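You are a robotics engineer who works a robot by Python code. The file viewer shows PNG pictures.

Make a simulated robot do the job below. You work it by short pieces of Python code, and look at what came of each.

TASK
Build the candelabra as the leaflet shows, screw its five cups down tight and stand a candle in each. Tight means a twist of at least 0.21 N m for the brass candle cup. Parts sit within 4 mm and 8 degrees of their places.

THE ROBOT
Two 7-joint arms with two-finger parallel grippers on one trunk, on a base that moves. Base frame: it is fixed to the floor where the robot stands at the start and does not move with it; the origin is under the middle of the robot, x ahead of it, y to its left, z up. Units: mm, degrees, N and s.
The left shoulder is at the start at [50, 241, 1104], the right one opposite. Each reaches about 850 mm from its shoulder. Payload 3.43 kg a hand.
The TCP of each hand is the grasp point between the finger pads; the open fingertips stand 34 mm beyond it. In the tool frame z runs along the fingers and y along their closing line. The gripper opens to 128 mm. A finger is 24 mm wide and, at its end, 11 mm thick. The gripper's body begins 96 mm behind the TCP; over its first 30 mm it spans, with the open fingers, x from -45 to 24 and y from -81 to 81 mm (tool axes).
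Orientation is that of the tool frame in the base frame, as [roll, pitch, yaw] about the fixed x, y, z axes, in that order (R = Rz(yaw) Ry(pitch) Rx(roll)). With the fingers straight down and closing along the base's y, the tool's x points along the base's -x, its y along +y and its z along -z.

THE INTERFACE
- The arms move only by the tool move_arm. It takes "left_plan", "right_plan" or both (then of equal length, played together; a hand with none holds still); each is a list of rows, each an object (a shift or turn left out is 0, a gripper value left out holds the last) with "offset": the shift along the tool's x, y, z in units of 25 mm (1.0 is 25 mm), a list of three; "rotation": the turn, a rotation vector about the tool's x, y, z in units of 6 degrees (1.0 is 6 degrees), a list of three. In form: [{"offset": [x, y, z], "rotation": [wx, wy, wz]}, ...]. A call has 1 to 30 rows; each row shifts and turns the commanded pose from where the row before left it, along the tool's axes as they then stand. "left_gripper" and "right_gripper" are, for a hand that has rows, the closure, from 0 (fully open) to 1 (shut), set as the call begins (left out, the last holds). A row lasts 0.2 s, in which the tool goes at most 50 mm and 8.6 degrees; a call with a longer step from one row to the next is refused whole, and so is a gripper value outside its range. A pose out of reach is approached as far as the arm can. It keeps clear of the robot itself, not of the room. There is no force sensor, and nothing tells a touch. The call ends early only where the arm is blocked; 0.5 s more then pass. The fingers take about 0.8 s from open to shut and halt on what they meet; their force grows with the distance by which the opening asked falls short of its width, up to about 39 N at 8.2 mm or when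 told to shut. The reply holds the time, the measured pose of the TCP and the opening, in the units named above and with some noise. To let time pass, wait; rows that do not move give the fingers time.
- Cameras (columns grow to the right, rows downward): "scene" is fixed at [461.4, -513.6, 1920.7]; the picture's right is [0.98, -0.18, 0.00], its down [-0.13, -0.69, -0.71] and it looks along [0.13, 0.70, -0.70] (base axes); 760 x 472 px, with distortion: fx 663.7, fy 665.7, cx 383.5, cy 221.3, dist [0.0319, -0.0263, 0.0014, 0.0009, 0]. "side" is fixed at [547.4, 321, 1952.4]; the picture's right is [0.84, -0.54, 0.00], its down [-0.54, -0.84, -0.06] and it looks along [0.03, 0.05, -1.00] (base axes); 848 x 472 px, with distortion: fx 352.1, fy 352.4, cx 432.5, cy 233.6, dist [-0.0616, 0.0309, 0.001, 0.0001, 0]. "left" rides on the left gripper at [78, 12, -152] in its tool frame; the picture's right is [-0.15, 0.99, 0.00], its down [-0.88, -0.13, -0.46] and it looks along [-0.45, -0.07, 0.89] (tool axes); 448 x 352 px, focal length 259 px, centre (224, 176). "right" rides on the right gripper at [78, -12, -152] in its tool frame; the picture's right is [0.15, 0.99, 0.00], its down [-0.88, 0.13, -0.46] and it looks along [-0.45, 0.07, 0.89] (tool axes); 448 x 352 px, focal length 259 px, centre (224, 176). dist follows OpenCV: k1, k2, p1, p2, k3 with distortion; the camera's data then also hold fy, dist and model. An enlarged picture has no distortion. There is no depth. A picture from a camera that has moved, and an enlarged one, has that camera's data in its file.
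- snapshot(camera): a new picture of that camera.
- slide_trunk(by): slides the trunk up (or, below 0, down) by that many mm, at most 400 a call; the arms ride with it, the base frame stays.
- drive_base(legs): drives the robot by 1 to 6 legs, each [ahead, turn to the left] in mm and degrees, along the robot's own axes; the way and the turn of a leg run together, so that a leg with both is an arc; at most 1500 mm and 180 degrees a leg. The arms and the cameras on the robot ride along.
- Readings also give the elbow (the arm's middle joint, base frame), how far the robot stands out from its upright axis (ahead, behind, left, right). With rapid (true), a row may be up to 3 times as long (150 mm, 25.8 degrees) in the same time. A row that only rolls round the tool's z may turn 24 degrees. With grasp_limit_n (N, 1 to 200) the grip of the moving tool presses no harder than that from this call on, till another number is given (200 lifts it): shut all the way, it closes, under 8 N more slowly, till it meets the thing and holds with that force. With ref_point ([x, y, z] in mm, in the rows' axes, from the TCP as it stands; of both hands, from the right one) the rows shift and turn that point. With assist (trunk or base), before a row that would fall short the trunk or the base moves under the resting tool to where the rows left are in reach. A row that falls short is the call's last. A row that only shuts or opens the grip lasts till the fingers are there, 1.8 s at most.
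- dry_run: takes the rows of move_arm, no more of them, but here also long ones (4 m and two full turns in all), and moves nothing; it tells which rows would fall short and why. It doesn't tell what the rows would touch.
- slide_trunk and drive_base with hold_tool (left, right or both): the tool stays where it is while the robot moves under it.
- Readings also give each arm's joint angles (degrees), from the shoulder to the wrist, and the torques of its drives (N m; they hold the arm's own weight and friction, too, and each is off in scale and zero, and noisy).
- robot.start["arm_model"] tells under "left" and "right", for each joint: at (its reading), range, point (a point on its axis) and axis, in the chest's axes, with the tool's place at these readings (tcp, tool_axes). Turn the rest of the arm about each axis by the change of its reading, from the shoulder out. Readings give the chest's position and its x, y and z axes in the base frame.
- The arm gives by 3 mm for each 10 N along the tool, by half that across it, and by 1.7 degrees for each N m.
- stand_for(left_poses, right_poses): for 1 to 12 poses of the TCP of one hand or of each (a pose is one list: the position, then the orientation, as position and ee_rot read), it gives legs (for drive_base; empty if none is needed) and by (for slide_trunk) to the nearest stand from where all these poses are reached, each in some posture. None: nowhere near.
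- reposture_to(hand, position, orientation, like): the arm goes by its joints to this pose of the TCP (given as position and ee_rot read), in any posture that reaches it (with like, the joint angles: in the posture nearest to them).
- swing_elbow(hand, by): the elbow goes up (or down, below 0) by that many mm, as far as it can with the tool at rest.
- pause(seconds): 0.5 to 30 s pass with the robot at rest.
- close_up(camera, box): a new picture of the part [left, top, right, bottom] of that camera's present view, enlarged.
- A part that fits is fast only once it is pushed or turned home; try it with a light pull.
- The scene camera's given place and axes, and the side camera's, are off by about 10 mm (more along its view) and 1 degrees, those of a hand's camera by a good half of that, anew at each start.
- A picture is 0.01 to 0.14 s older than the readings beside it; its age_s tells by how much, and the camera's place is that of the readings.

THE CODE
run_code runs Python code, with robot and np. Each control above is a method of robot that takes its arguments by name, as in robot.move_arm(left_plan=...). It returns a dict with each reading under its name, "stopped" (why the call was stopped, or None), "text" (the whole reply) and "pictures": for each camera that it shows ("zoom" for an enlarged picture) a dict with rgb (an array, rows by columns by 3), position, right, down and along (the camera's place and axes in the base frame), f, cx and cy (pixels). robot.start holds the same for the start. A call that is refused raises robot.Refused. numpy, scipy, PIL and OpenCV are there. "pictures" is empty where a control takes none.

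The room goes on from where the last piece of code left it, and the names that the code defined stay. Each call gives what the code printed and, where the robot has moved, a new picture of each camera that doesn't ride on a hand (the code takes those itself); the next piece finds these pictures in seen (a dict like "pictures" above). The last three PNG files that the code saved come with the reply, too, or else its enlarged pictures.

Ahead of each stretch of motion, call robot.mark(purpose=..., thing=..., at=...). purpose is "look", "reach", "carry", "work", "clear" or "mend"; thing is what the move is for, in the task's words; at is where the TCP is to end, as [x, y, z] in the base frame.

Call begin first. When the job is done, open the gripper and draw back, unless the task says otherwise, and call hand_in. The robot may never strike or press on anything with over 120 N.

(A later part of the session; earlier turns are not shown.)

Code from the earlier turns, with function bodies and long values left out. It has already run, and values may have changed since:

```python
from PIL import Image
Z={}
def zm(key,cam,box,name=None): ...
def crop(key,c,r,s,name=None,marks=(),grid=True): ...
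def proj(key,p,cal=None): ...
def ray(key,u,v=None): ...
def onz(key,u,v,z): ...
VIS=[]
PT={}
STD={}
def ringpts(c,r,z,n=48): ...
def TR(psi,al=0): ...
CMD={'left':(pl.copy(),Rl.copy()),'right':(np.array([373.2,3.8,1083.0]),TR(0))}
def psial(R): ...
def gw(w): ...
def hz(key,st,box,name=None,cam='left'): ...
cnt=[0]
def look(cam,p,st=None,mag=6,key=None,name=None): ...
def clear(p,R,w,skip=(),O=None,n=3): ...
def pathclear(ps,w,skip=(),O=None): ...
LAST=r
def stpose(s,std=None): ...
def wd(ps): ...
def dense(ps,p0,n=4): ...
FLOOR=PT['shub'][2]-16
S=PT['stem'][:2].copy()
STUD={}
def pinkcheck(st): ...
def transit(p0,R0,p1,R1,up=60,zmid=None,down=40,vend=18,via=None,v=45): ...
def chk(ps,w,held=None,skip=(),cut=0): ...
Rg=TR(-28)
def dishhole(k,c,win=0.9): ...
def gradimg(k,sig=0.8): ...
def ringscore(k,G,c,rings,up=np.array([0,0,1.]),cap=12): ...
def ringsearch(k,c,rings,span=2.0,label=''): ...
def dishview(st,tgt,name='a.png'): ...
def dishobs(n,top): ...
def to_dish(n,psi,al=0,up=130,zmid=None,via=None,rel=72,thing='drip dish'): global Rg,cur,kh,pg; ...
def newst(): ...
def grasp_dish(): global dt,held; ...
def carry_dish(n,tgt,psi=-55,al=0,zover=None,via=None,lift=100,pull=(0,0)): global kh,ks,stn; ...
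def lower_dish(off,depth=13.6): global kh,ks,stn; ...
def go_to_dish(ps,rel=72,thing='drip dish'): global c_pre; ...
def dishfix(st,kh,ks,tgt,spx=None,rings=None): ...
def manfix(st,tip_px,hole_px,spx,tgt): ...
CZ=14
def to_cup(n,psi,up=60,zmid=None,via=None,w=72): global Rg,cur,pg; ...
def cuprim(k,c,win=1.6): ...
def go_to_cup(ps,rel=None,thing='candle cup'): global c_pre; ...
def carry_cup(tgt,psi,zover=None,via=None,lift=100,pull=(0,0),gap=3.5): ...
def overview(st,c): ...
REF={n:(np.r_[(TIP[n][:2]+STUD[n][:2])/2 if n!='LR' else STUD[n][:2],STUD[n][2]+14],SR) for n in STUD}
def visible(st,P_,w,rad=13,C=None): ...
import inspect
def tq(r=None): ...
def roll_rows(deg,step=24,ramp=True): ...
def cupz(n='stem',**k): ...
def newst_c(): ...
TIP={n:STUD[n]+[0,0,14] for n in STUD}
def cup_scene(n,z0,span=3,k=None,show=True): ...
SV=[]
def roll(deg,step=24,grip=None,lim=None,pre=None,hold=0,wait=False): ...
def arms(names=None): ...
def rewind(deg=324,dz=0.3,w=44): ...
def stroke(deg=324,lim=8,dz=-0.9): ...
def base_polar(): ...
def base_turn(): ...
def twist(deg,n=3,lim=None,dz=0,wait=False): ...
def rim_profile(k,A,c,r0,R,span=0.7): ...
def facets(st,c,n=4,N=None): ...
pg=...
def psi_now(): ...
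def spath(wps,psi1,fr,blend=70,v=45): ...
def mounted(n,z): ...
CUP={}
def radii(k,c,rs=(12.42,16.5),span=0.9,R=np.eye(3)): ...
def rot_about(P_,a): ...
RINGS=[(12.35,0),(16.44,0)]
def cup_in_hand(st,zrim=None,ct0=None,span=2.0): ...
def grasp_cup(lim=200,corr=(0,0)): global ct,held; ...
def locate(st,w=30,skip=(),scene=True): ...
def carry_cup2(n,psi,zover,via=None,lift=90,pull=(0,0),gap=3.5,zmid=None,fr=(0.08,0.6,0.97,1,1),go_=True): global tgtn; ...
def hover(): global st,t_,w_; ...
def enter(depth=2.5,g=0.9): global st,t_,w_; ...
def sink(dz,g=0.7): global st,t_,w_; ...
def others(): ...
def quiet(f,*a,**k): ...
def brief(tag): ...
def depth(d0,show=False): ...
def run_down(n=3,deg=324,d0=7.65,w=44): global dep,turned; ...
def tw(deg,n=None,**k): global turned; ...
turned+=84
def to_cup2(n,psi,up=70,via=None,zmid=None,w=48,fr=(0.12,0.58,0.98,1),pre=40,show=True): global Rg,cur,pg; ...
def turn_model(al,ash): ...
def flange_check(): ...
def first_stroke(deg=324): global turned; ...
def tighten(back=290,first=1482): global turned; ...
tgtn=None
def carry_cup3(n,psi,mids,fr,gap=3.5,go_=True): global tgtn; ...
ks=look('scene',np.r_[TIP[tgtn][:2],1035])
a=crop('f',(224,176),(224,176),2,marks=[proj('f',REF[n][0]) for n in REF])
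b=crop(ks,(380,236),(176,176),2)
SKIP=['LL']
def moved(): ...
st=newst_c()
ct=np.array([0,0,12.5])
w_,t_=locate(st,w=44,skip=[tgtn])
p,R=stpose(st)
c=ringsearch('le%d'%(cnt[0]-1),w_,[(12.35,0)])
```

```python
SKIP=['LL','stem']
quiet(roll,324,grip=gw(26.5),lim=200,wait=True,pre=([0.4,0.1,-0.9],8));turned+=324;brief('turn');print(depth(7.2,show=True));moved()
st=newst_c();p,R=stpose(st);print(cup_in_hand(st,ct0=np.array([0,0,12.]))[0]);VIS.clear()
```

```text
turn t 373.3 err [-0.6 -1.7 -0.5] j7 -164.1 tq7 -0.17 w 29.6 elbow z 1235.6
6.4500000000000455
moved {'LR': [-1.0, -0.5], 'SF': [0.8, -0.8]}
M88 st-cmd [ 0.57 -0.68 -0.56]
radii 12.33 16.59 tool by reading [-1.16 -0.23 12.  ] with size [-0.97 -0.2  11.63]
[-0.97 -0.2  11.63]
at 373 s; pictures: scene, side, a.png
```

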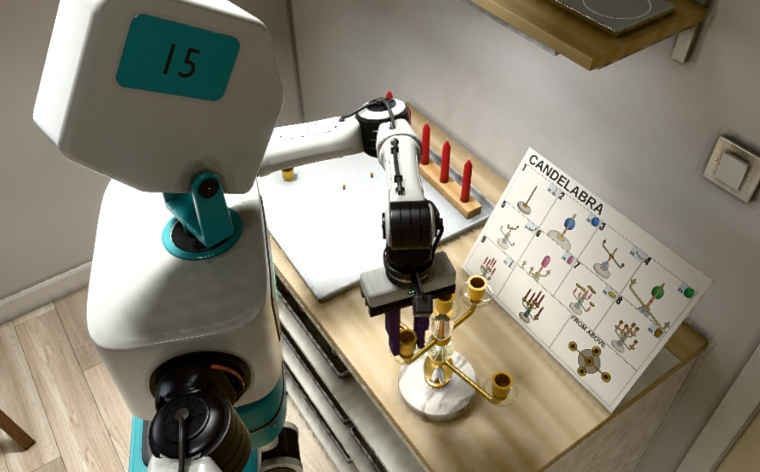

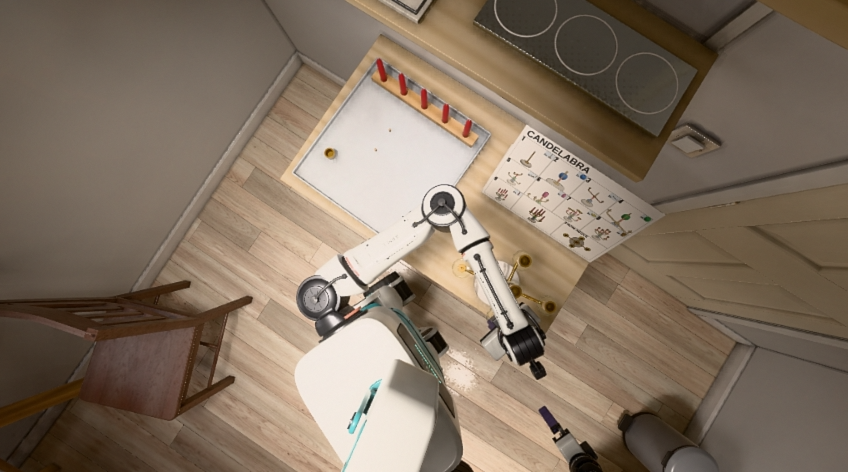

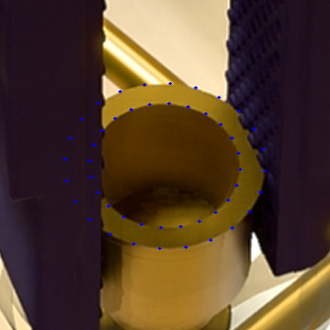

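```python
def depth2(d0,show=False):
    m=quiet(moved);o=-(np.array(m['SF'])-[0.2,0.2]);keep=TIP[tgtn].copy();TIP[tgtn]=keep+np.r_[o+[0.3,0.6],0]
    try: d=depth(d0,show)
    finally: TIP[tgtn]=keep
    print('  depth %.2f'%d,m);return d
d=depth2(8.4)
robot.mark(purpose='work',thing='candle cup',at=(CMD['left'][0]+[0.4,-1.0,-1.2]).tolist())
for i,sh in enumerate(([0.4,-1.0,0.4],[0,0,0.3])):
    quiet(roll,-324,grip=gw(44),wait=True,pre=(sh,-8));brief('back');d1=depth2(d)
    quiet(roll,324,grip=gw(26.5),lim=200,wait=True,pre=([0,0,-0.9],8));turned+=324;brief('turn');d=depth2(d1+.9,show=i==1)
    st=quiet(newst_c);print(quiet(cup_in_hand,st,ct0=np.array([0,0,12.]))[0]);VIS.clear()
    if not 0.4<d-d1<1.5: break
```

```text
depth 8.60 {'LR': [-1.0, -0.5], 'SF': [0.8, -0.8]}
back t 377.4 err [ 0.7 -0.5  2.6] j7 153.1 tq7 -0.15 w 44.5 elbow z 1350.8
  depth 8.60 {'LR': [-1.0, -0.5], 'SF': [0.8, -0.8]}
turn t 381.2 err [ 0.2 -1.   0.1] j7 -164.2 tq7 -0.14 w 30.2 elbow z 1242.5
  depth 9.60 {'LR': [-0.9, -0.5], 'SF': [0.8, -0.7]}
[-1.15 -0.17 12.23]
back t 385.1 err [ 0.5 -0.4  1.3] j7 153.6 tq7 -0.12 w 44.2 elbow z 1350.7
  depth 9.45 {'LR': [-0.9, -0.5], 'SF': [0.8, -0.7]}
turn t 389.1 err [-0.4  0.   1. ] j7 -164.1 tq7 -0.18 w 30.2 elbow z 1236.1
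  depth 10.90 {'LR': [-0.9, -0.5], 'SF': [0.7, -0.7]}
[-0.27 -0.08 12.16]
at 389 s; pictures: scene, side, a.png
```

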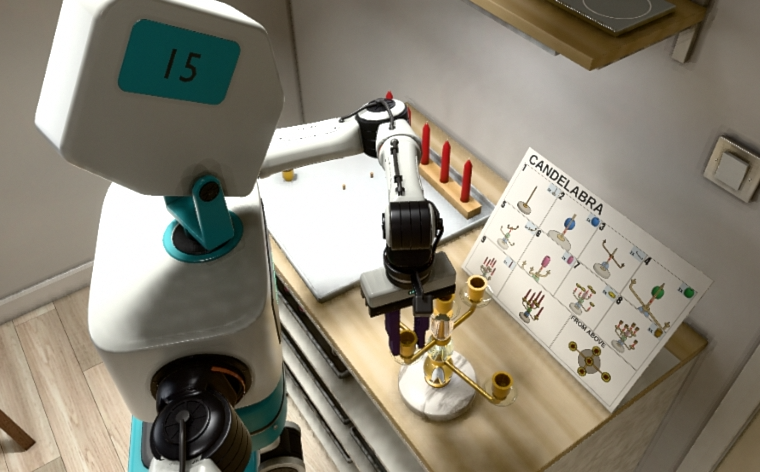

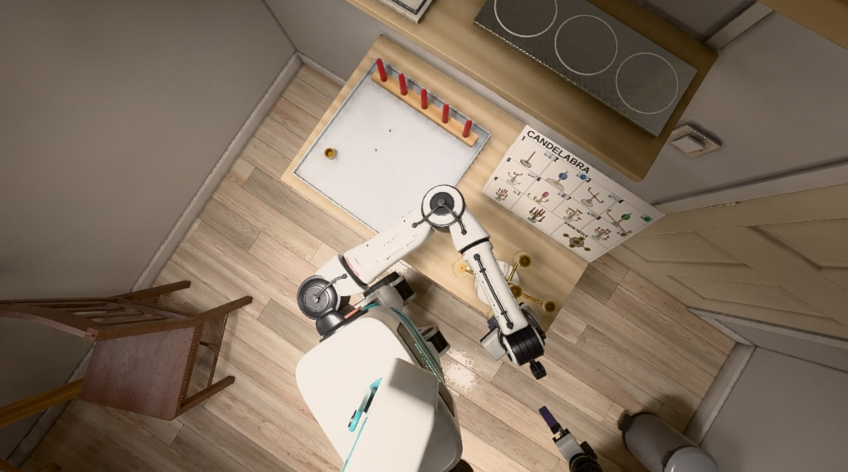

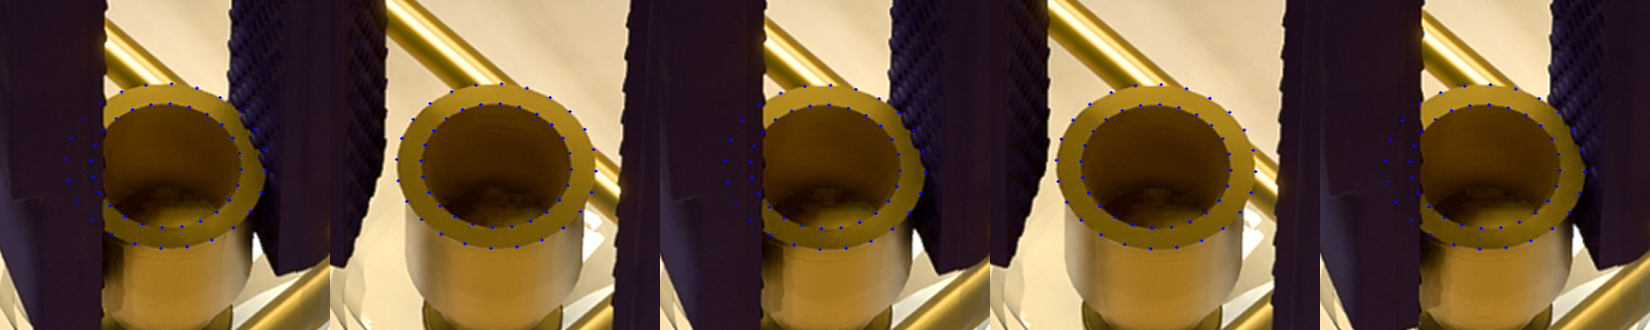

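```python
turn_model(-0.45,-0.7);print(turned)
tighten()
```

```text
1296
back t 393.0 err [ 0.5 -0.6  1. ] j7 121.0 tq7 -0.13 w 44.5 elbow z 1330.3
depth 9.899999999999864
turn t 396.6 err [-1.9 -1.6  1.8] j7 -60.4 tq7 -0.41 w 29.5 elbow z 1257.0
turned 1482 twist 0.29
12.42 [(32, 0.006, 5.28)]
16.5 [(32, 0.017, 5.22)]
turned 1527.2380952380952 t 398.1 j7 -105.2 twist 0.42 lag 0.64 others {'LR': [-0.2, -0.1], 'SF': [0.6, -0.3]}
12.42 [(32, 0.021, 2.55)]
16.5 [(32, 0.019, 2.61)]
base turned -0.25 deg (corr 0.98)
at 398 s; pictures: scene, side, a.png
```

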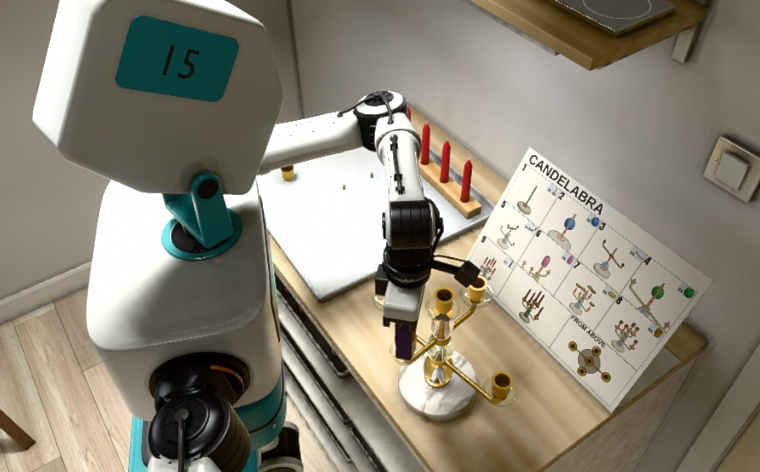

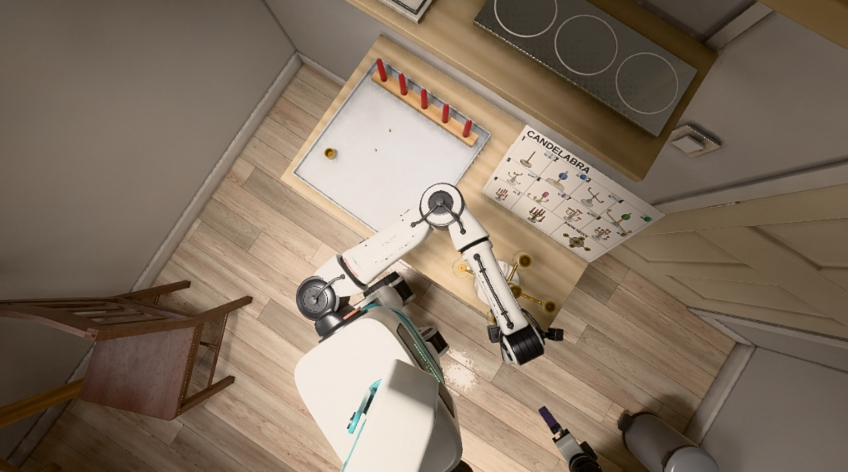

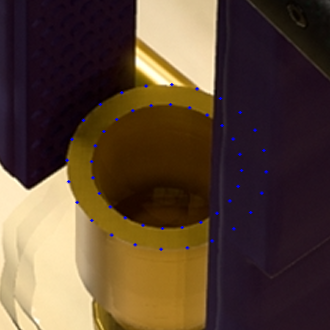

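```python
mounted('SN',TIP['SN'][2]+36-10.4);print(psi_now())
def to_cup3(n,psi,mids,fr,pre=45,show=True,w=48):
    global Rg,pg,cur
    cur=n;Rg=TR(psi);pg=np.r_[PT[n][:2],FLOOR+CZ+34];print(clear(pg,Rg,48,[n]))
    b=pg+[0,0,34];ps=spath([(np.array(m,float),) for m in mids]+[(b+[0,0,pre],),(b,18)],psi,list(fr)+[0.98,1]);chk(ps,w,skip=['stem']);print('later',pathclear(dense(ps[3:],ps[2]),w,['stem',n]))
    if show: print([(p.round(0).tolist(),round(psial(R)[0]),wd([(p,R)])[0]) for p,R in ps])
    return ps
p0=CMD['left'][0]
ps=to_cup3('cup1',-60,[p0+[0,0,62],(575,240,1110),(575,480,1040)],(0.06,0.27,0.6))
```

```text
-203.23676002695322
[(47.8, 'rim', 'fing'), (113.1, 'peg1', 'fing'), (166.1, 'peg2', 'fing')]
23 rows (279, 427) [(6.8, 'cuponSN', 'fing'), (6.8, 'dishSN', 'fing'), (13.5, 'dishC', 'fing'), (13.6, 'cup1', 'fing')]  every row is in reach
later [(34.3, 'cuponSN', 'fing'), (37.5, 'dishC', 'fing'), (39.6, 'cuponstem', 'fing'), (53.3, 'pink', 'fing')]
[([603.0, 89.0, 1071.0], 158, 415), ([603.0, 89.0, 1094.0], 161, 421), ([600.0, 103.0, 1119.0], 168, 418), ([593.0, 140.0, 1119.0], 176, 390), ([586.0, 180.0, 1115.0], -176, 361), ([580.0, 220.0, 1110.0], -168, 335), ([577.0, 261.0, 1102.0], -160, 313), ([575.0, 301.0, 1092.0], -152, 296), ([575.0, 342.0, 1080.0], -144, 284), ([575.0, 383.0, 1068.0], -136, 279), ([575.0, 423.0, 1057.0], -128, 280), ([571.0, 463.0, 1045.0], -120, 284), ([562.0, 504.0, 1033.0], -113, 290), ([547.0, 544.0, 1020.0], -105, 297), ([529.0, 584.0, 1008.0], -98, 308), ([512.0, 624.0, 996.0], -90, 325), ([494.0, 663.0, 984.0], -83, 347), ([477.0, 703.0, 972.0], -75, 373), ([461.0, 739.0, 961.0], -68, 399), ([452.0, 761.0, 950.0], -63, 417), ([449.0, 767.0, 934.0], -62, 423), ([449.0, 767.0, 916.0], -61, 425), ([449.0, 767.0, 907.0], -60, 427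)]
at 398 s; pictures: scene, side
```

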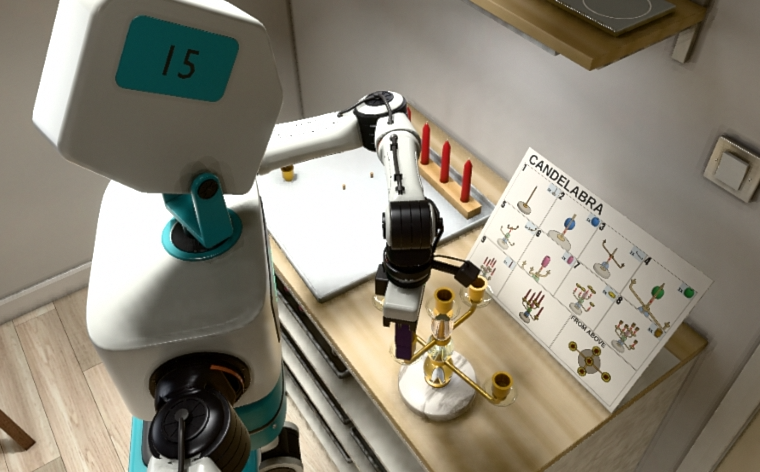

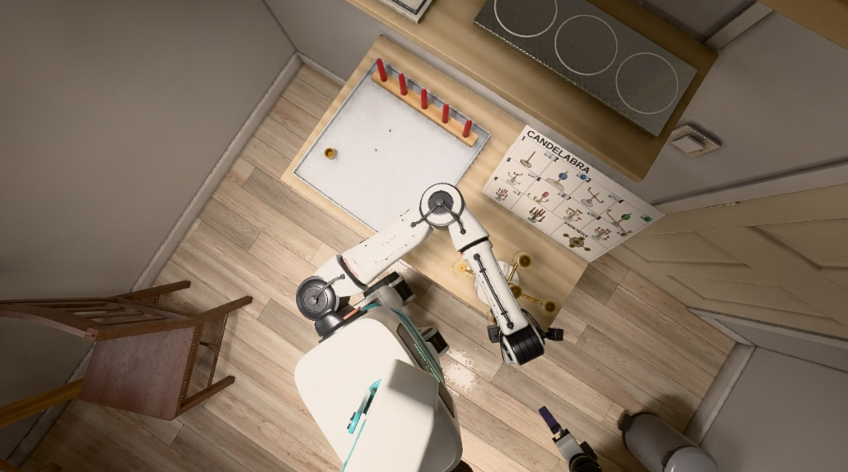

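```python
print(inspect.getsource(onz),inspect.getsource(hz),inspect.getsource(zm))
zm('sw','side',[100,40,400,310])
print(Z['sw']['rgb'].shape)
for uv in ((300,60),(145,278)):
    u=((uv[0]-100)/300*Z['sw']['rgb'].shape[1],(uv[1]-40)/270*Z['sw']['rgb'].shape[0])
    C,d=ray('sw',u);q=C+d*(0-C[2])/d[2];print(q,'v',-q[0]*.407+q[1]*.914)
```

```text
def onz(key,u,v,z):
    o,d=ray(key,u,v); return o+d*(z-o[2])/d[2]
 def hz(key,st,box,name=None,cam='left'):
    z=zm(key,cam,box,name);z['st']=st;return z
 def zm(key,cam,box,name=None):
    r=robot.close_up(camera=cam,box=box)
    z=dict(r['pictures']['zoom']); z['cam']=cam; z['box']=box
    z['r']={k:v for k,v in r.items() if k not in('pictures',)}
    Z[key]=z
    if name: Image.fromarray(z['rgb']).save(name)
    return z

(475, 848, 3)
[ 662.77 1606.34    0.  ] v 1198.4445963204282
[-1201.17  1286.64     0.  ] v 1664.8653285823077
at 398 s; pictures: 1241_zoom.png
```

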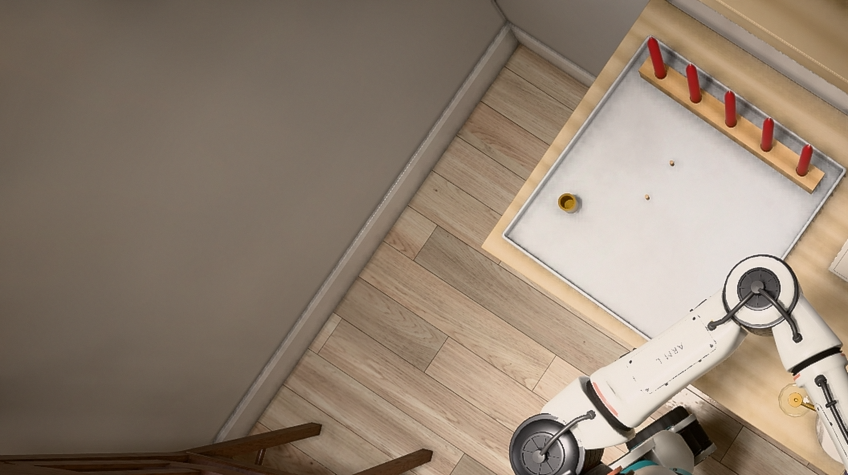

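```python
go_to_cup(ps,rel=48)
REF['SN']=(CUP['SN'].copy(),RINGS);tgtn=None;SKIP=[];moved();base_turn()
```

```text
t 399.0 stop None p [ 602.    87.6 1062.1] psi/al [156.8  -0.2   0.1] err [-0.77 -1.48  0.33] [-0.17 -0.15  0.04] w 48.0
  q [95.7, 5.5, -79.7, 103.2, 97.9, -99.1, -105.5] tq [12.67, -0.55, 6.01, -0.25, -0.09, 0.03, -0.06] elbow [619.9, 386.2, 1245.9] chest [269.1, 125.6, 1212.5]
t 404.2 stop None p [446.9 766.9 909.8] psi/al [-59.7   0.1  -0. ] err [-1.85 -0.26  2.54] [-0.09 -0.05  0.3 ] w 48.0
  q [88.4, 118.3, -100.8, 99.4, 88.9, -77.9, -79.7] tq [-0.08, -0.59, 6.23, -0.04, 0.07, -0.06, -0.11] elbow [178.3, 651.9, 1207.3] chest [269.4, 125.8, 1209.5]
M93 rebase [-0.18 -0.11  0.09  0.01  0.01  0.02] st-cmd [-1.41 -0.3   1.4 ]
cup found at [ 0.15 -1.    0.  ]
moved {'LL': [0.2, 0.4], 'LR': [-0.2, -0.2], 'SF': [0.4, -0.1], 'SN': [0.0, 0.3], 'stem': [0.2, 0.1]}
base turned -0.25 deg (corr 0.99)
at 404 s; pictures: scene, side, a.png
```

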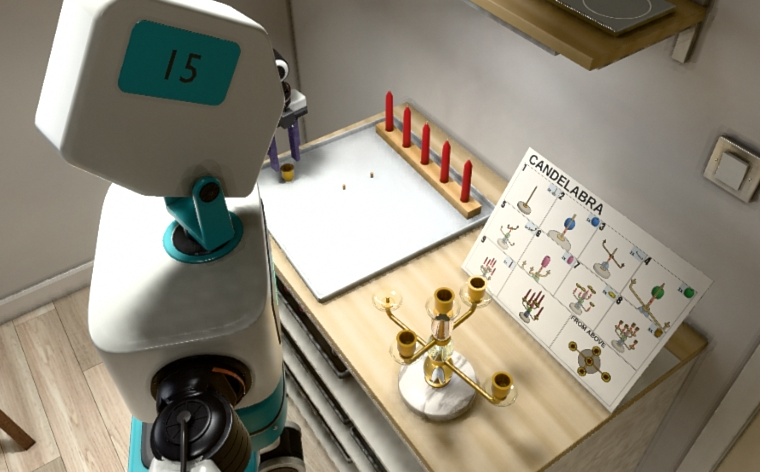

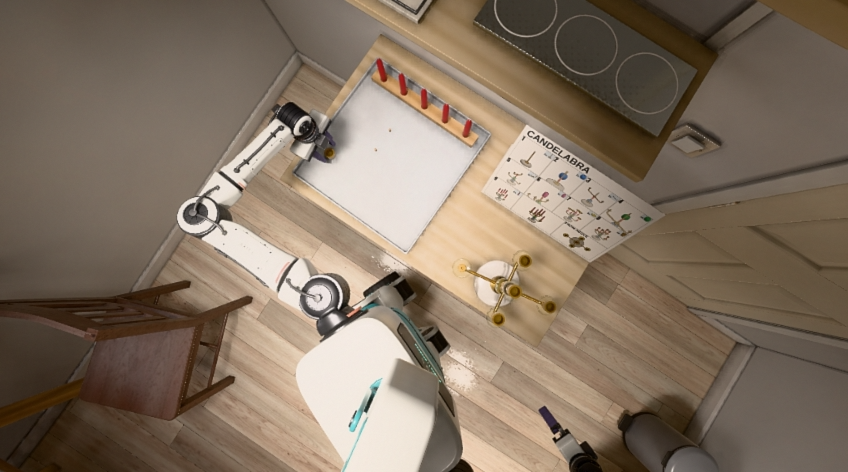

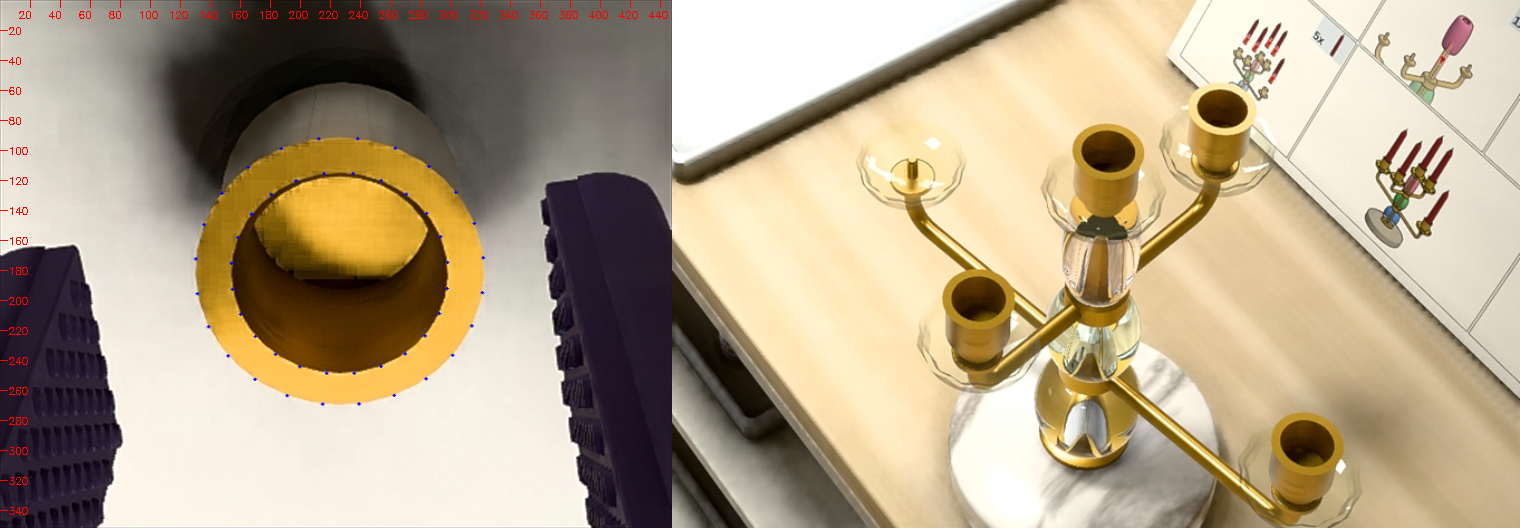

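```python
turn_model(-0.15,-0.17);print(c_pre)
for n in STUD: print(n,np.degrees(np.arctan2(*(STUD[n][:2]-S)[::-1])))
grasp_cup(lim=20,corr=(-0.3,0))
```

```text
[  1.74  -0.59 -47.63]
LL 123.17097591076833
LR -56.66041818408107
SF 32.00578183397952
SN -148.0193983351919
t 405.3 stop None p [448.7 766.4 873.7] psi/al [-59.7   0.1  -0. ] err [-1.3  -0.06  0.44] [-0.09 -0.05  0.3 ] w 48.0
  q [87.7, 116.2, -106.8, 97.6, 88.6, -71.1, -79.4] tq [0.71, -0.62, 5.36, -0.22, 0.05, 0.03, -0.16] elbow [186.0, 655.5, 1208.9] chest [269.5, 125.8, 1209.5]
M94 rebase [-0.35 -0.14 -0.06 -0.   -0.01  0.03] st-cmd [-0.94 -0.25  0.06]
radii 12.3 16.38 tool by reading [ 0.04 -0.4  12.13] with size [-0.15 -0.44 12.52]
before closing [-0.15 -0.44 12.52]
t 406.7 stop None p [449.1 766.  872.9] psi/al [-59.6   0.1  -0.2] err [-0.55 -0.32 -0.3 ] [-0.18  0.13  0.37] w 29.9
  q [89.4, 116.2, -107.7, 97.6, 88.0, -72.0, -79.3] tq [0.45, -0.77, 6.16, 0.29, 0.03, 0.0, -0.11] elbow [190.5, 651.5, 1204.2] chest [269.5, 125.8, 1209.7]
M95 rebase [-0.28 -0.17  0.05 -0.    0.01  0.03] st-cmd [-0.25 -0.54 -0.17]
radii 12.33 16.41 tool by reading [-0.07 -0.05 11.96] with size [-0.16 -0.06 12.13]
ct [-0.16 -0.06 12.13] w 29.9
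at 407 s; pictures: scene, side, a.png
```

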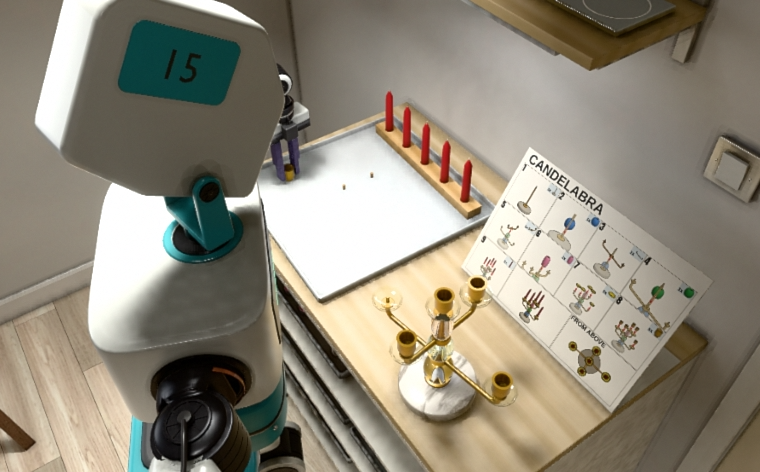

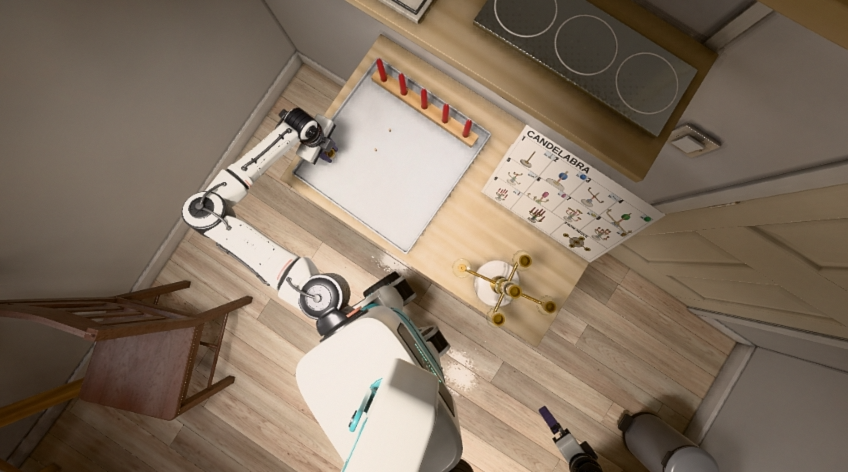

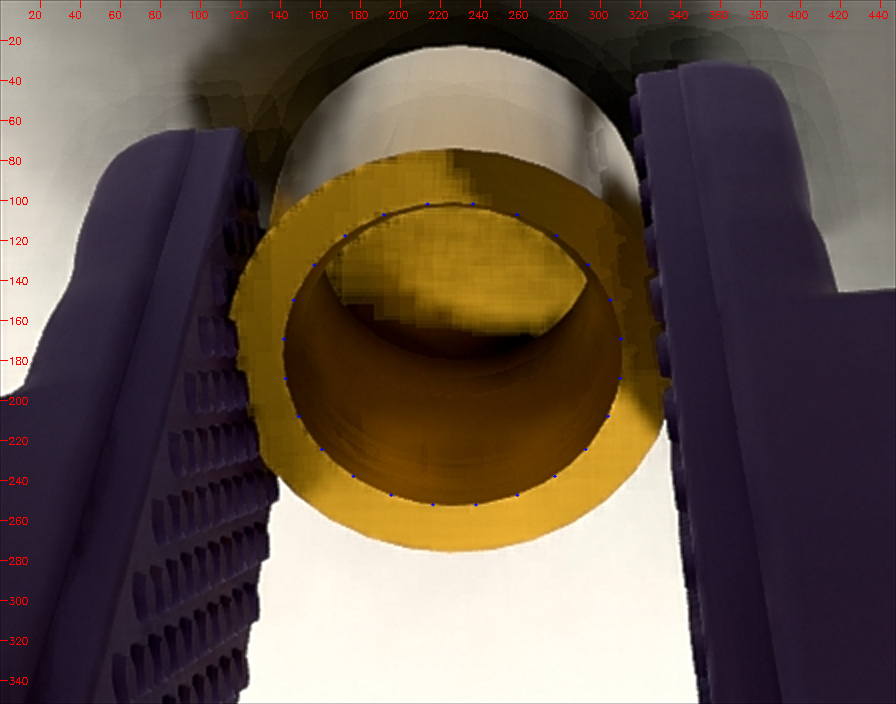

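```python
CK={}
for n in ['c1','c2','c3','c4','c5']:
    CK[n]=(look('scene',PT[n]-[0,0,55]),look('side',PT[n]-[0,0,55]))
row=[]
for j in (0,1):
    r_=[]
    for n in CK:
        k=CK[n][j];c0=proj(k,PT[n]-[0,0,60]);mk=[proj(k,PT[n])]+list(proj(k,ringpts(PT[n],10.5,851,12)))
        r_.append(crop(k,np.round(c0),(90,170) if j==0 else (90,120),2,marks=mk))
    row.append(np.hstack(r_))
Image.fromarray(np.vstack(row)).save('a.png')
p0=CMD['left'][0]
mids=[p0+[5,-5,70],(580,500,1020),1052];fr=(0.04,0.55,0.98)
carry_cup3('LL',68,mids,fr,go_=False)
for ps_ in range(68,-280,-45):
    p=np.r_[TIP['LL'][:2],TIP['LL'][2]-11+36+13];print(ps_,clear(p,TR(ps_),44,skip=['dishLL','long']))
```

```text
23 rows (281, 430) [(19.6, 'dishLL', 'fing'), (19.8, 'long', 'fing'), (50.5, 'rim', 'fing'), (53.0, 'cuponstem', 'body')] [(33.3, 'long'), (34.3, 'dishLL'), (50.1, 'rim'), (87.3, 'dishC')] every row is in reach
[([450.0, 766.0, 882.0], -59, 430), ([452.0, 764.0, 905.0], -58, 425), ([458.0, 753.0, 938.0], -54, 413), ([471.0, 727.0, 953.0], -46, 392), ([486.0, 695.0, 963.0], -38, 370), ([502.0, 663.0, 972.0], -30, 349), ([517.0, 631.0, 982.0], -22, 332), ([533.0, 599.0, 991.0], -14, 318), ([548.0, 566.0, 1000.0], -6, 308), ([563.0, 534.0, 1010.0], 2, 301), ([574.0, 501.0, 1017.0], 10, 295), ([581.0, 467.0, 1024.0], 17, 289), ([585.0, 432.0, 1028.0], 25, 284), ([588.0, 398.0, 1033.0], 32, 281), ([590.0, 363.0, 1037.0], 40, 283), ([593.0, 328.0, 1041.0], 47, 289), ([596.0, 294.0, 1046.0], 54, 300), ([598.0, 260.0, 1050.0], 61, 313), ([600.0, 241.0, 1045.0], 66, 320), ([600.0, 241.0, 1032.0], 68, 318), ([600.0, 241.0, 1024.0], 68, 316), ([600.0, 241.0, 1017.0], 68, 315), ([600.0, 241.0, 1017.0], 68, 315)]
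68 [(47.9, 'cuponstem', 'body'), (52.3, 'dishC', 'body'), (68.2, 'pink', 'body')]
23 [(43.9, 'cuponstem', 'body'), (49.7, 'dishC', 'body'), (65.2, 'stem', 'body')]
-22 [(67.0, 'dishC', 'box'), (67.4, 'cuponstem', 'box'), (79.1, 'cuponSN', 'body')]
-67 [(67.7, 'dishC', 'box'), (68.2, 'cuponstem', 'box'), (83.1, 'pink', 'box')]
-112 [(47.9, 'cuponstem', 'body'), (52.3, 'dishC', 'body'), (68.2, 'pink', 'body')]
-157 [(43.9, 'cuponstem', 'body'), (49.7, 'dishC', 'body'), (65.2, 'stem', 'body')]
-202 [(67.5, 'dishC', 'body'), (68.0, 'cuponstem', 'body'), (79.1, 'cuponSN', 'body')]
-247 [(68.3, 'cuponstem', 'cam'), (85.6, 'dishC', 'body'), (92.7, 'green', 'fing')]
at 407 s; pictures: scene, side, a.png
```

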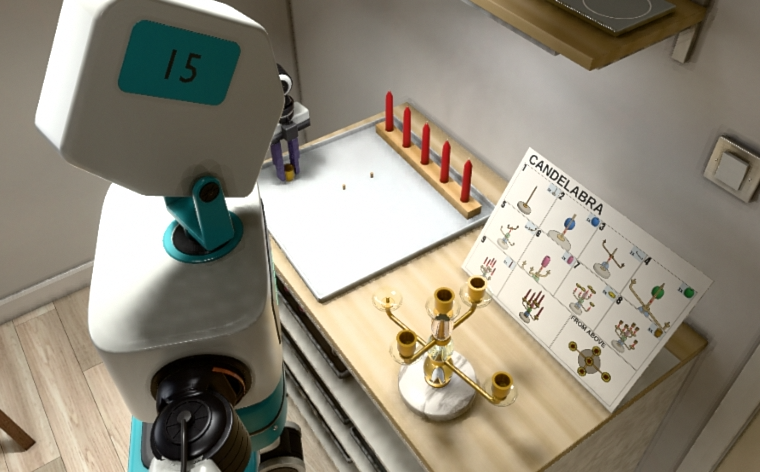

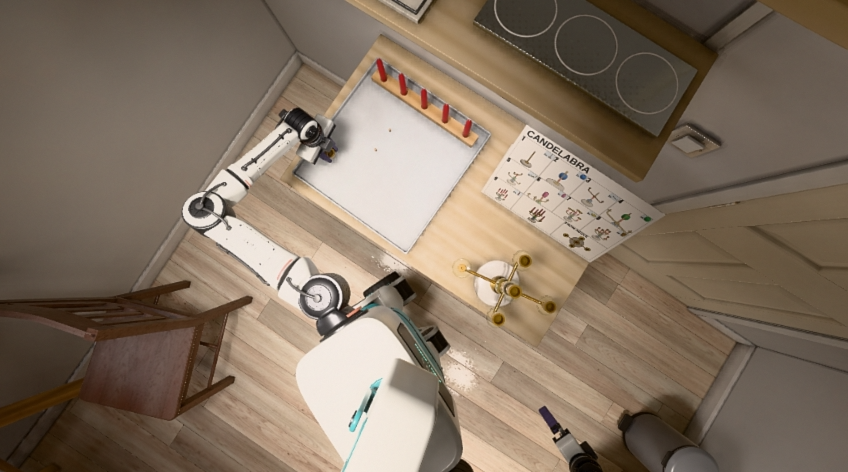

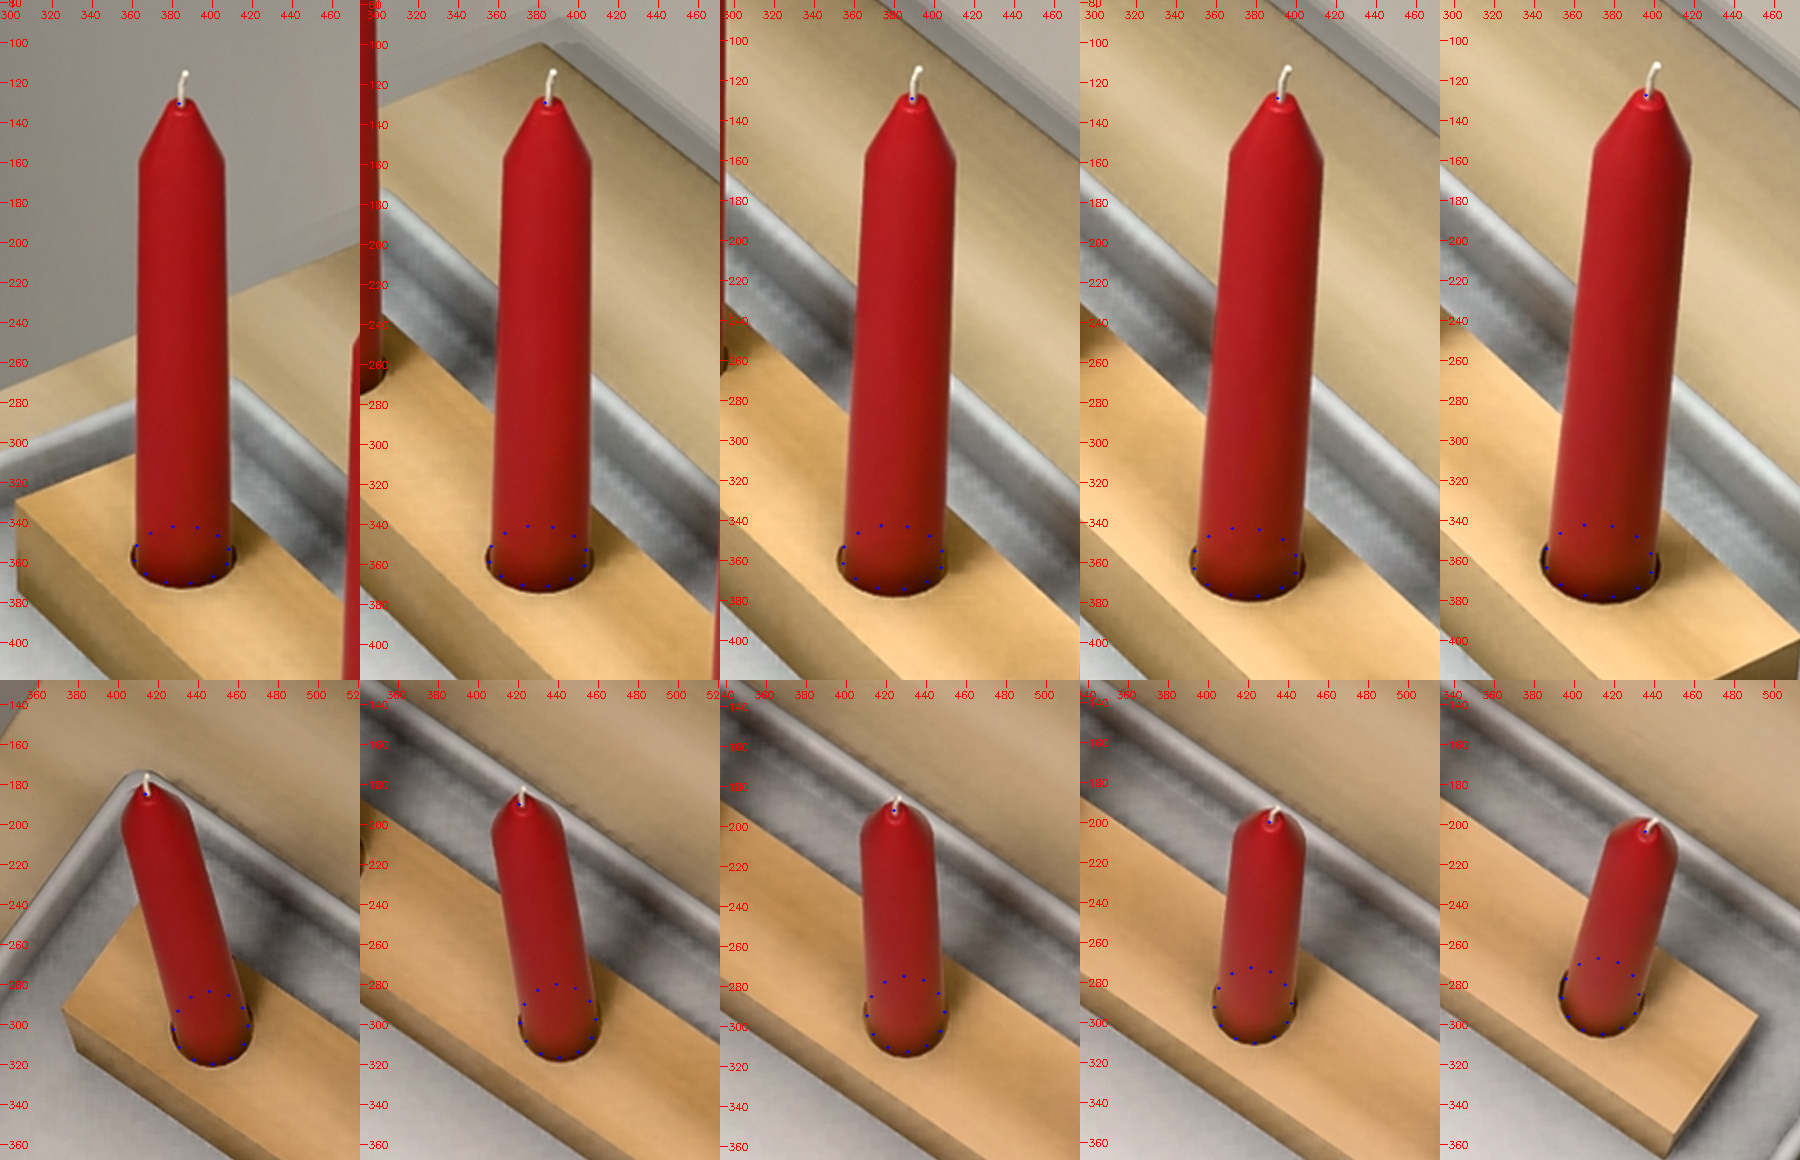

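```python
carry_cup3('LL',68,mids,fr)
hover();flange_check()
```

```text
23 rows (281, 430) [(19.6, 'dishLL', 'fing'), (19.8, 'long', 'fing'), (50.5, 'rim', 'fing'), (53.0, 'cuponstem', 'body')] [(33.3, 'long'), (34.3, 'dishLL'), (50.1, 'rim'), (87.3, 'dishC')] every row is in reach
t 411.5 stop None p [ 600.3  241.  1018.2] psi/al [68.1 -0.  -0.2] err [ 0.53 -0.14  1.25] [-0.07 -0.19  0.1 ] w 29.9
  q [97.2, 36.1, -89.4, 125.6, 97.4, -90.5, 156.3] tq [11.15, -0.28, 5.93, -0.7, 0.06, 0.01, -0.16] elbow [569.9, 541.3, 1249.2] chest [268.8, 126.8, 1215.1]
M96 rebase [ 0.01 -0.04  0.12 -0.   -0.01  0.01] st-cmd [0.46 0.25 1.02]
fix [-1.12 -0.21 -0.33 -0.    0.    0.  ] res [[0.01, -0.01], [0.06, -0.03]]
cup rim at [ 599.29  241.32 1005.7 ] tool [-0.23 -0.06 12.07]
foot above tip 4.38 off [-0.6   0.05]
scene flange [0.25 0.65]
left flange [ 0.1  -0.25]
at 412 s; pictures: scene, side, b.png, a.png, c.png
```

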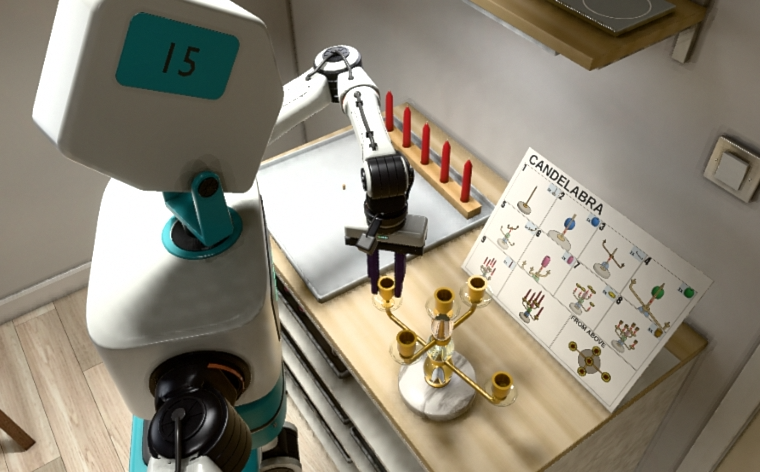

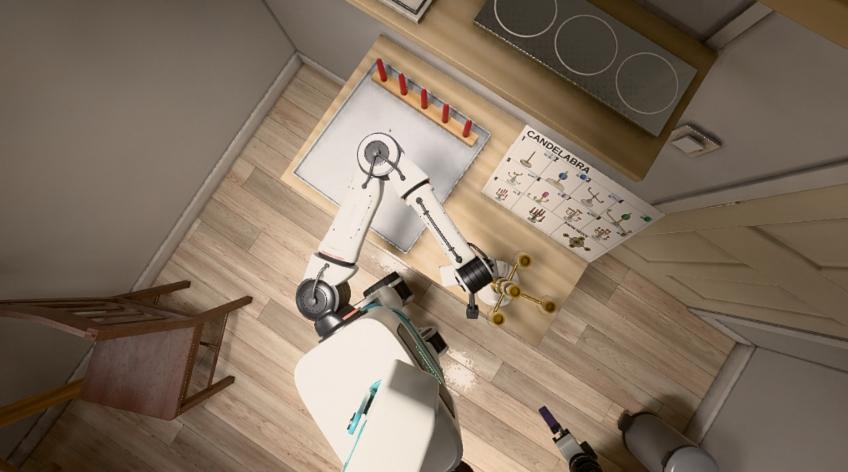

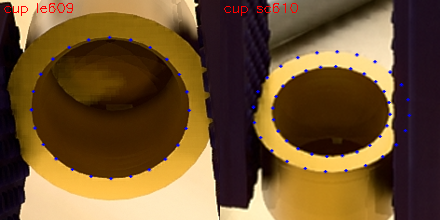

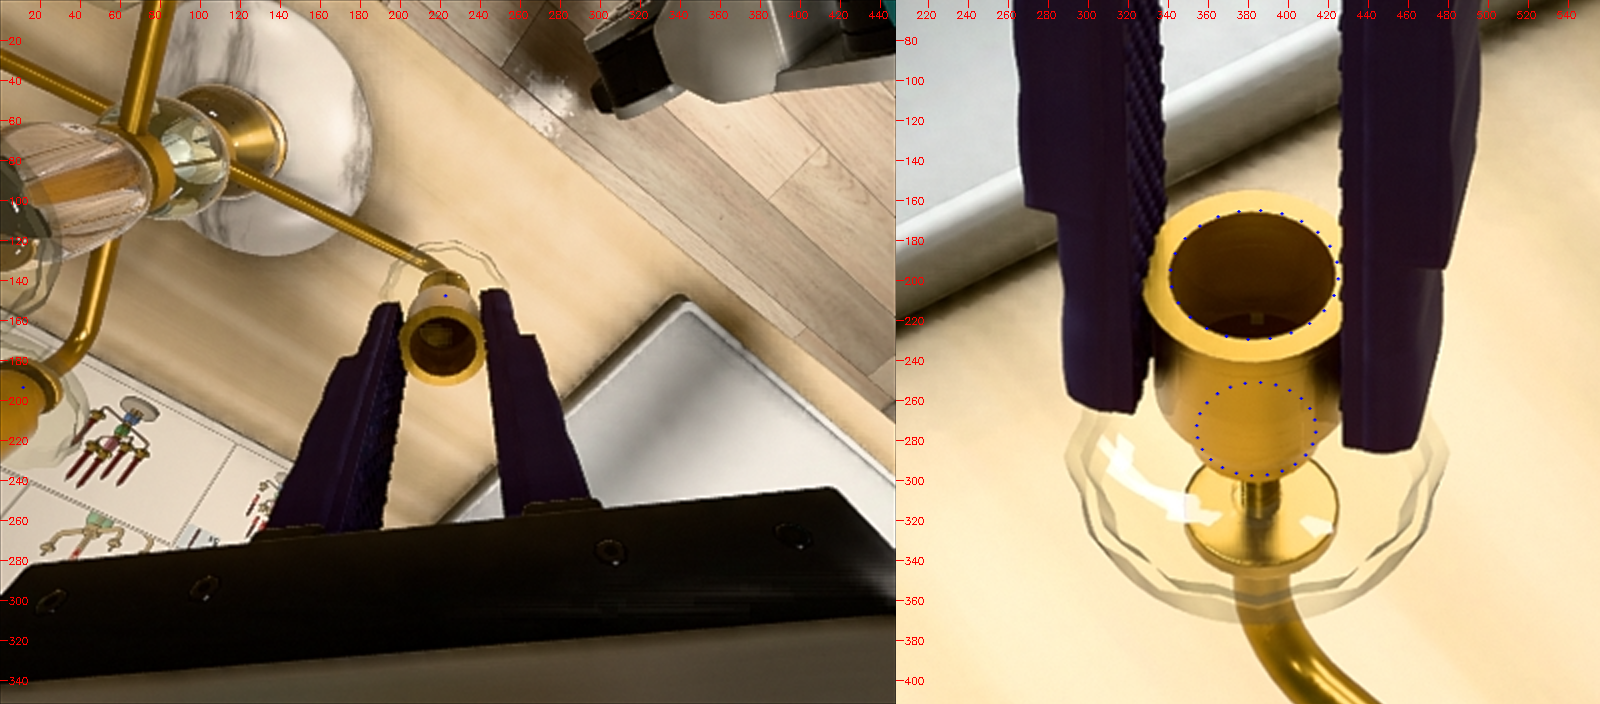

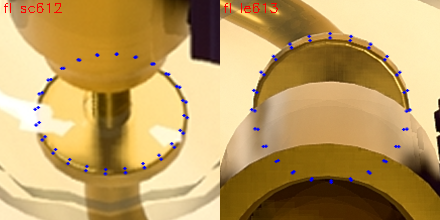

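```python
w_=w_-[0,0.3,0]
enter(4.0,g=1.0)
```

```text
t 412.2 stop None p [ 600.4  241.1 1010.3] psi/al [68.1 -0.  -0.1] err [ 0.03 -0.25  1.6 ] [-0.04 -0.09  0.09] w 29.9
  q [96.2, 36.1, -90.1, 125.6, 96.0, -89.9, 156.2] tq [11.48, -1.14, 5.76, -0.4, -0.1, 0.05, -0.15] elbow [571.4, 541.0, 1244.0] chest [268.8, 126.7, 1215.1]
M97 st-cmd [0.35 0.31 0.97]
fix [-0.83  0.1  -0.03  0.    0.    0.  ] res [[0.01, -0.01], [0.05, -0.0]]
cup rim at [600.07 241.95 997.58] tool [-0.22 -0.06 12.05]
foot below tip 3.74 off [0.18 0.68]
at 412 s; pictures: scene, side, b.png
```

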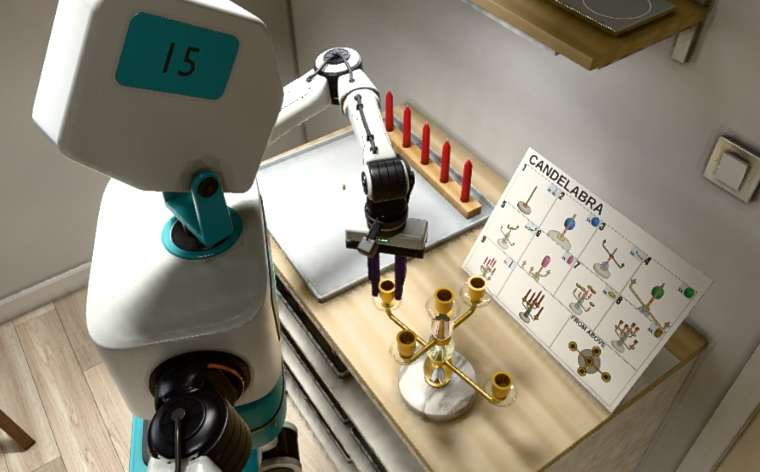

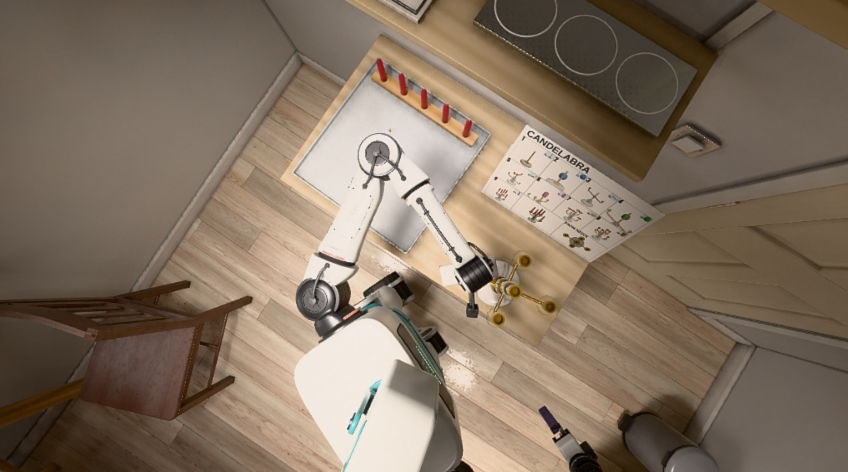

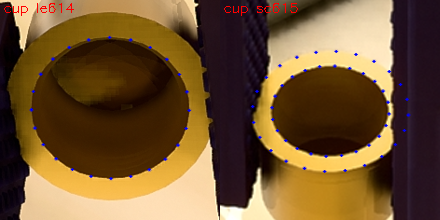

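```python
w_=w_-[0,0.3,0]
first_stroke(322);d=depth(7.3);m=moved();print(d)
assert 6.5<d<8.4 and max(np.hypot(*v) for v in m.values())<1.5
run_down(d0=d)
```

```text
turn t 415.6 err [-0.3  0.3  1.8] j7 -165.6 tq7 -0.07 w 29.8 elbow z 1211.8
moved {'LR': [-0.2, 0.1], 'SF': [0.2, 0.2], 'SN': [0.0, 0.2], 'stem': [0.1, 0.1]}
7.0
back t 419.7 err [ 1.  -0.6  0.3] j7 158.4 tq7 -0.13 w 43.8 elbow z 1238.0
turn t 423.7 err [ 0.5 -1.7  0.9] j7 -165.3 tq7 -0.18 w 30.1 elbow z 1210.8
  depth 7.00 -> 7.65, turned 646, others moved 0.4
back t 427.8 err [ 0.7 -1.7  1.1] j7 158.1 tq7 -0.08 w 44.2 elbow z 1245.5
turn t 432.0 err [ 0.5 -1.7  1. ] j7 -165.5 tq7 -0.18 w 30.7 elbow z 1205.7
  depth 7.70 -> 8.55, turned 970, others moved 0.5
back t 436.1 err [ 1.  -0.3  1.3] j7 158.1 tq7 -0.15 w 44.5 elbow z 1239.9
turn t 439.9 err [0.8 0.2 1.9] j7 -165.2 tq7 -0.17 w 29.3 elbow z 1212.8
  depth 8.65 -> 9.25, turned 1294, others moved 0.7
at 440 s; pictures: scene, side, a.png
```

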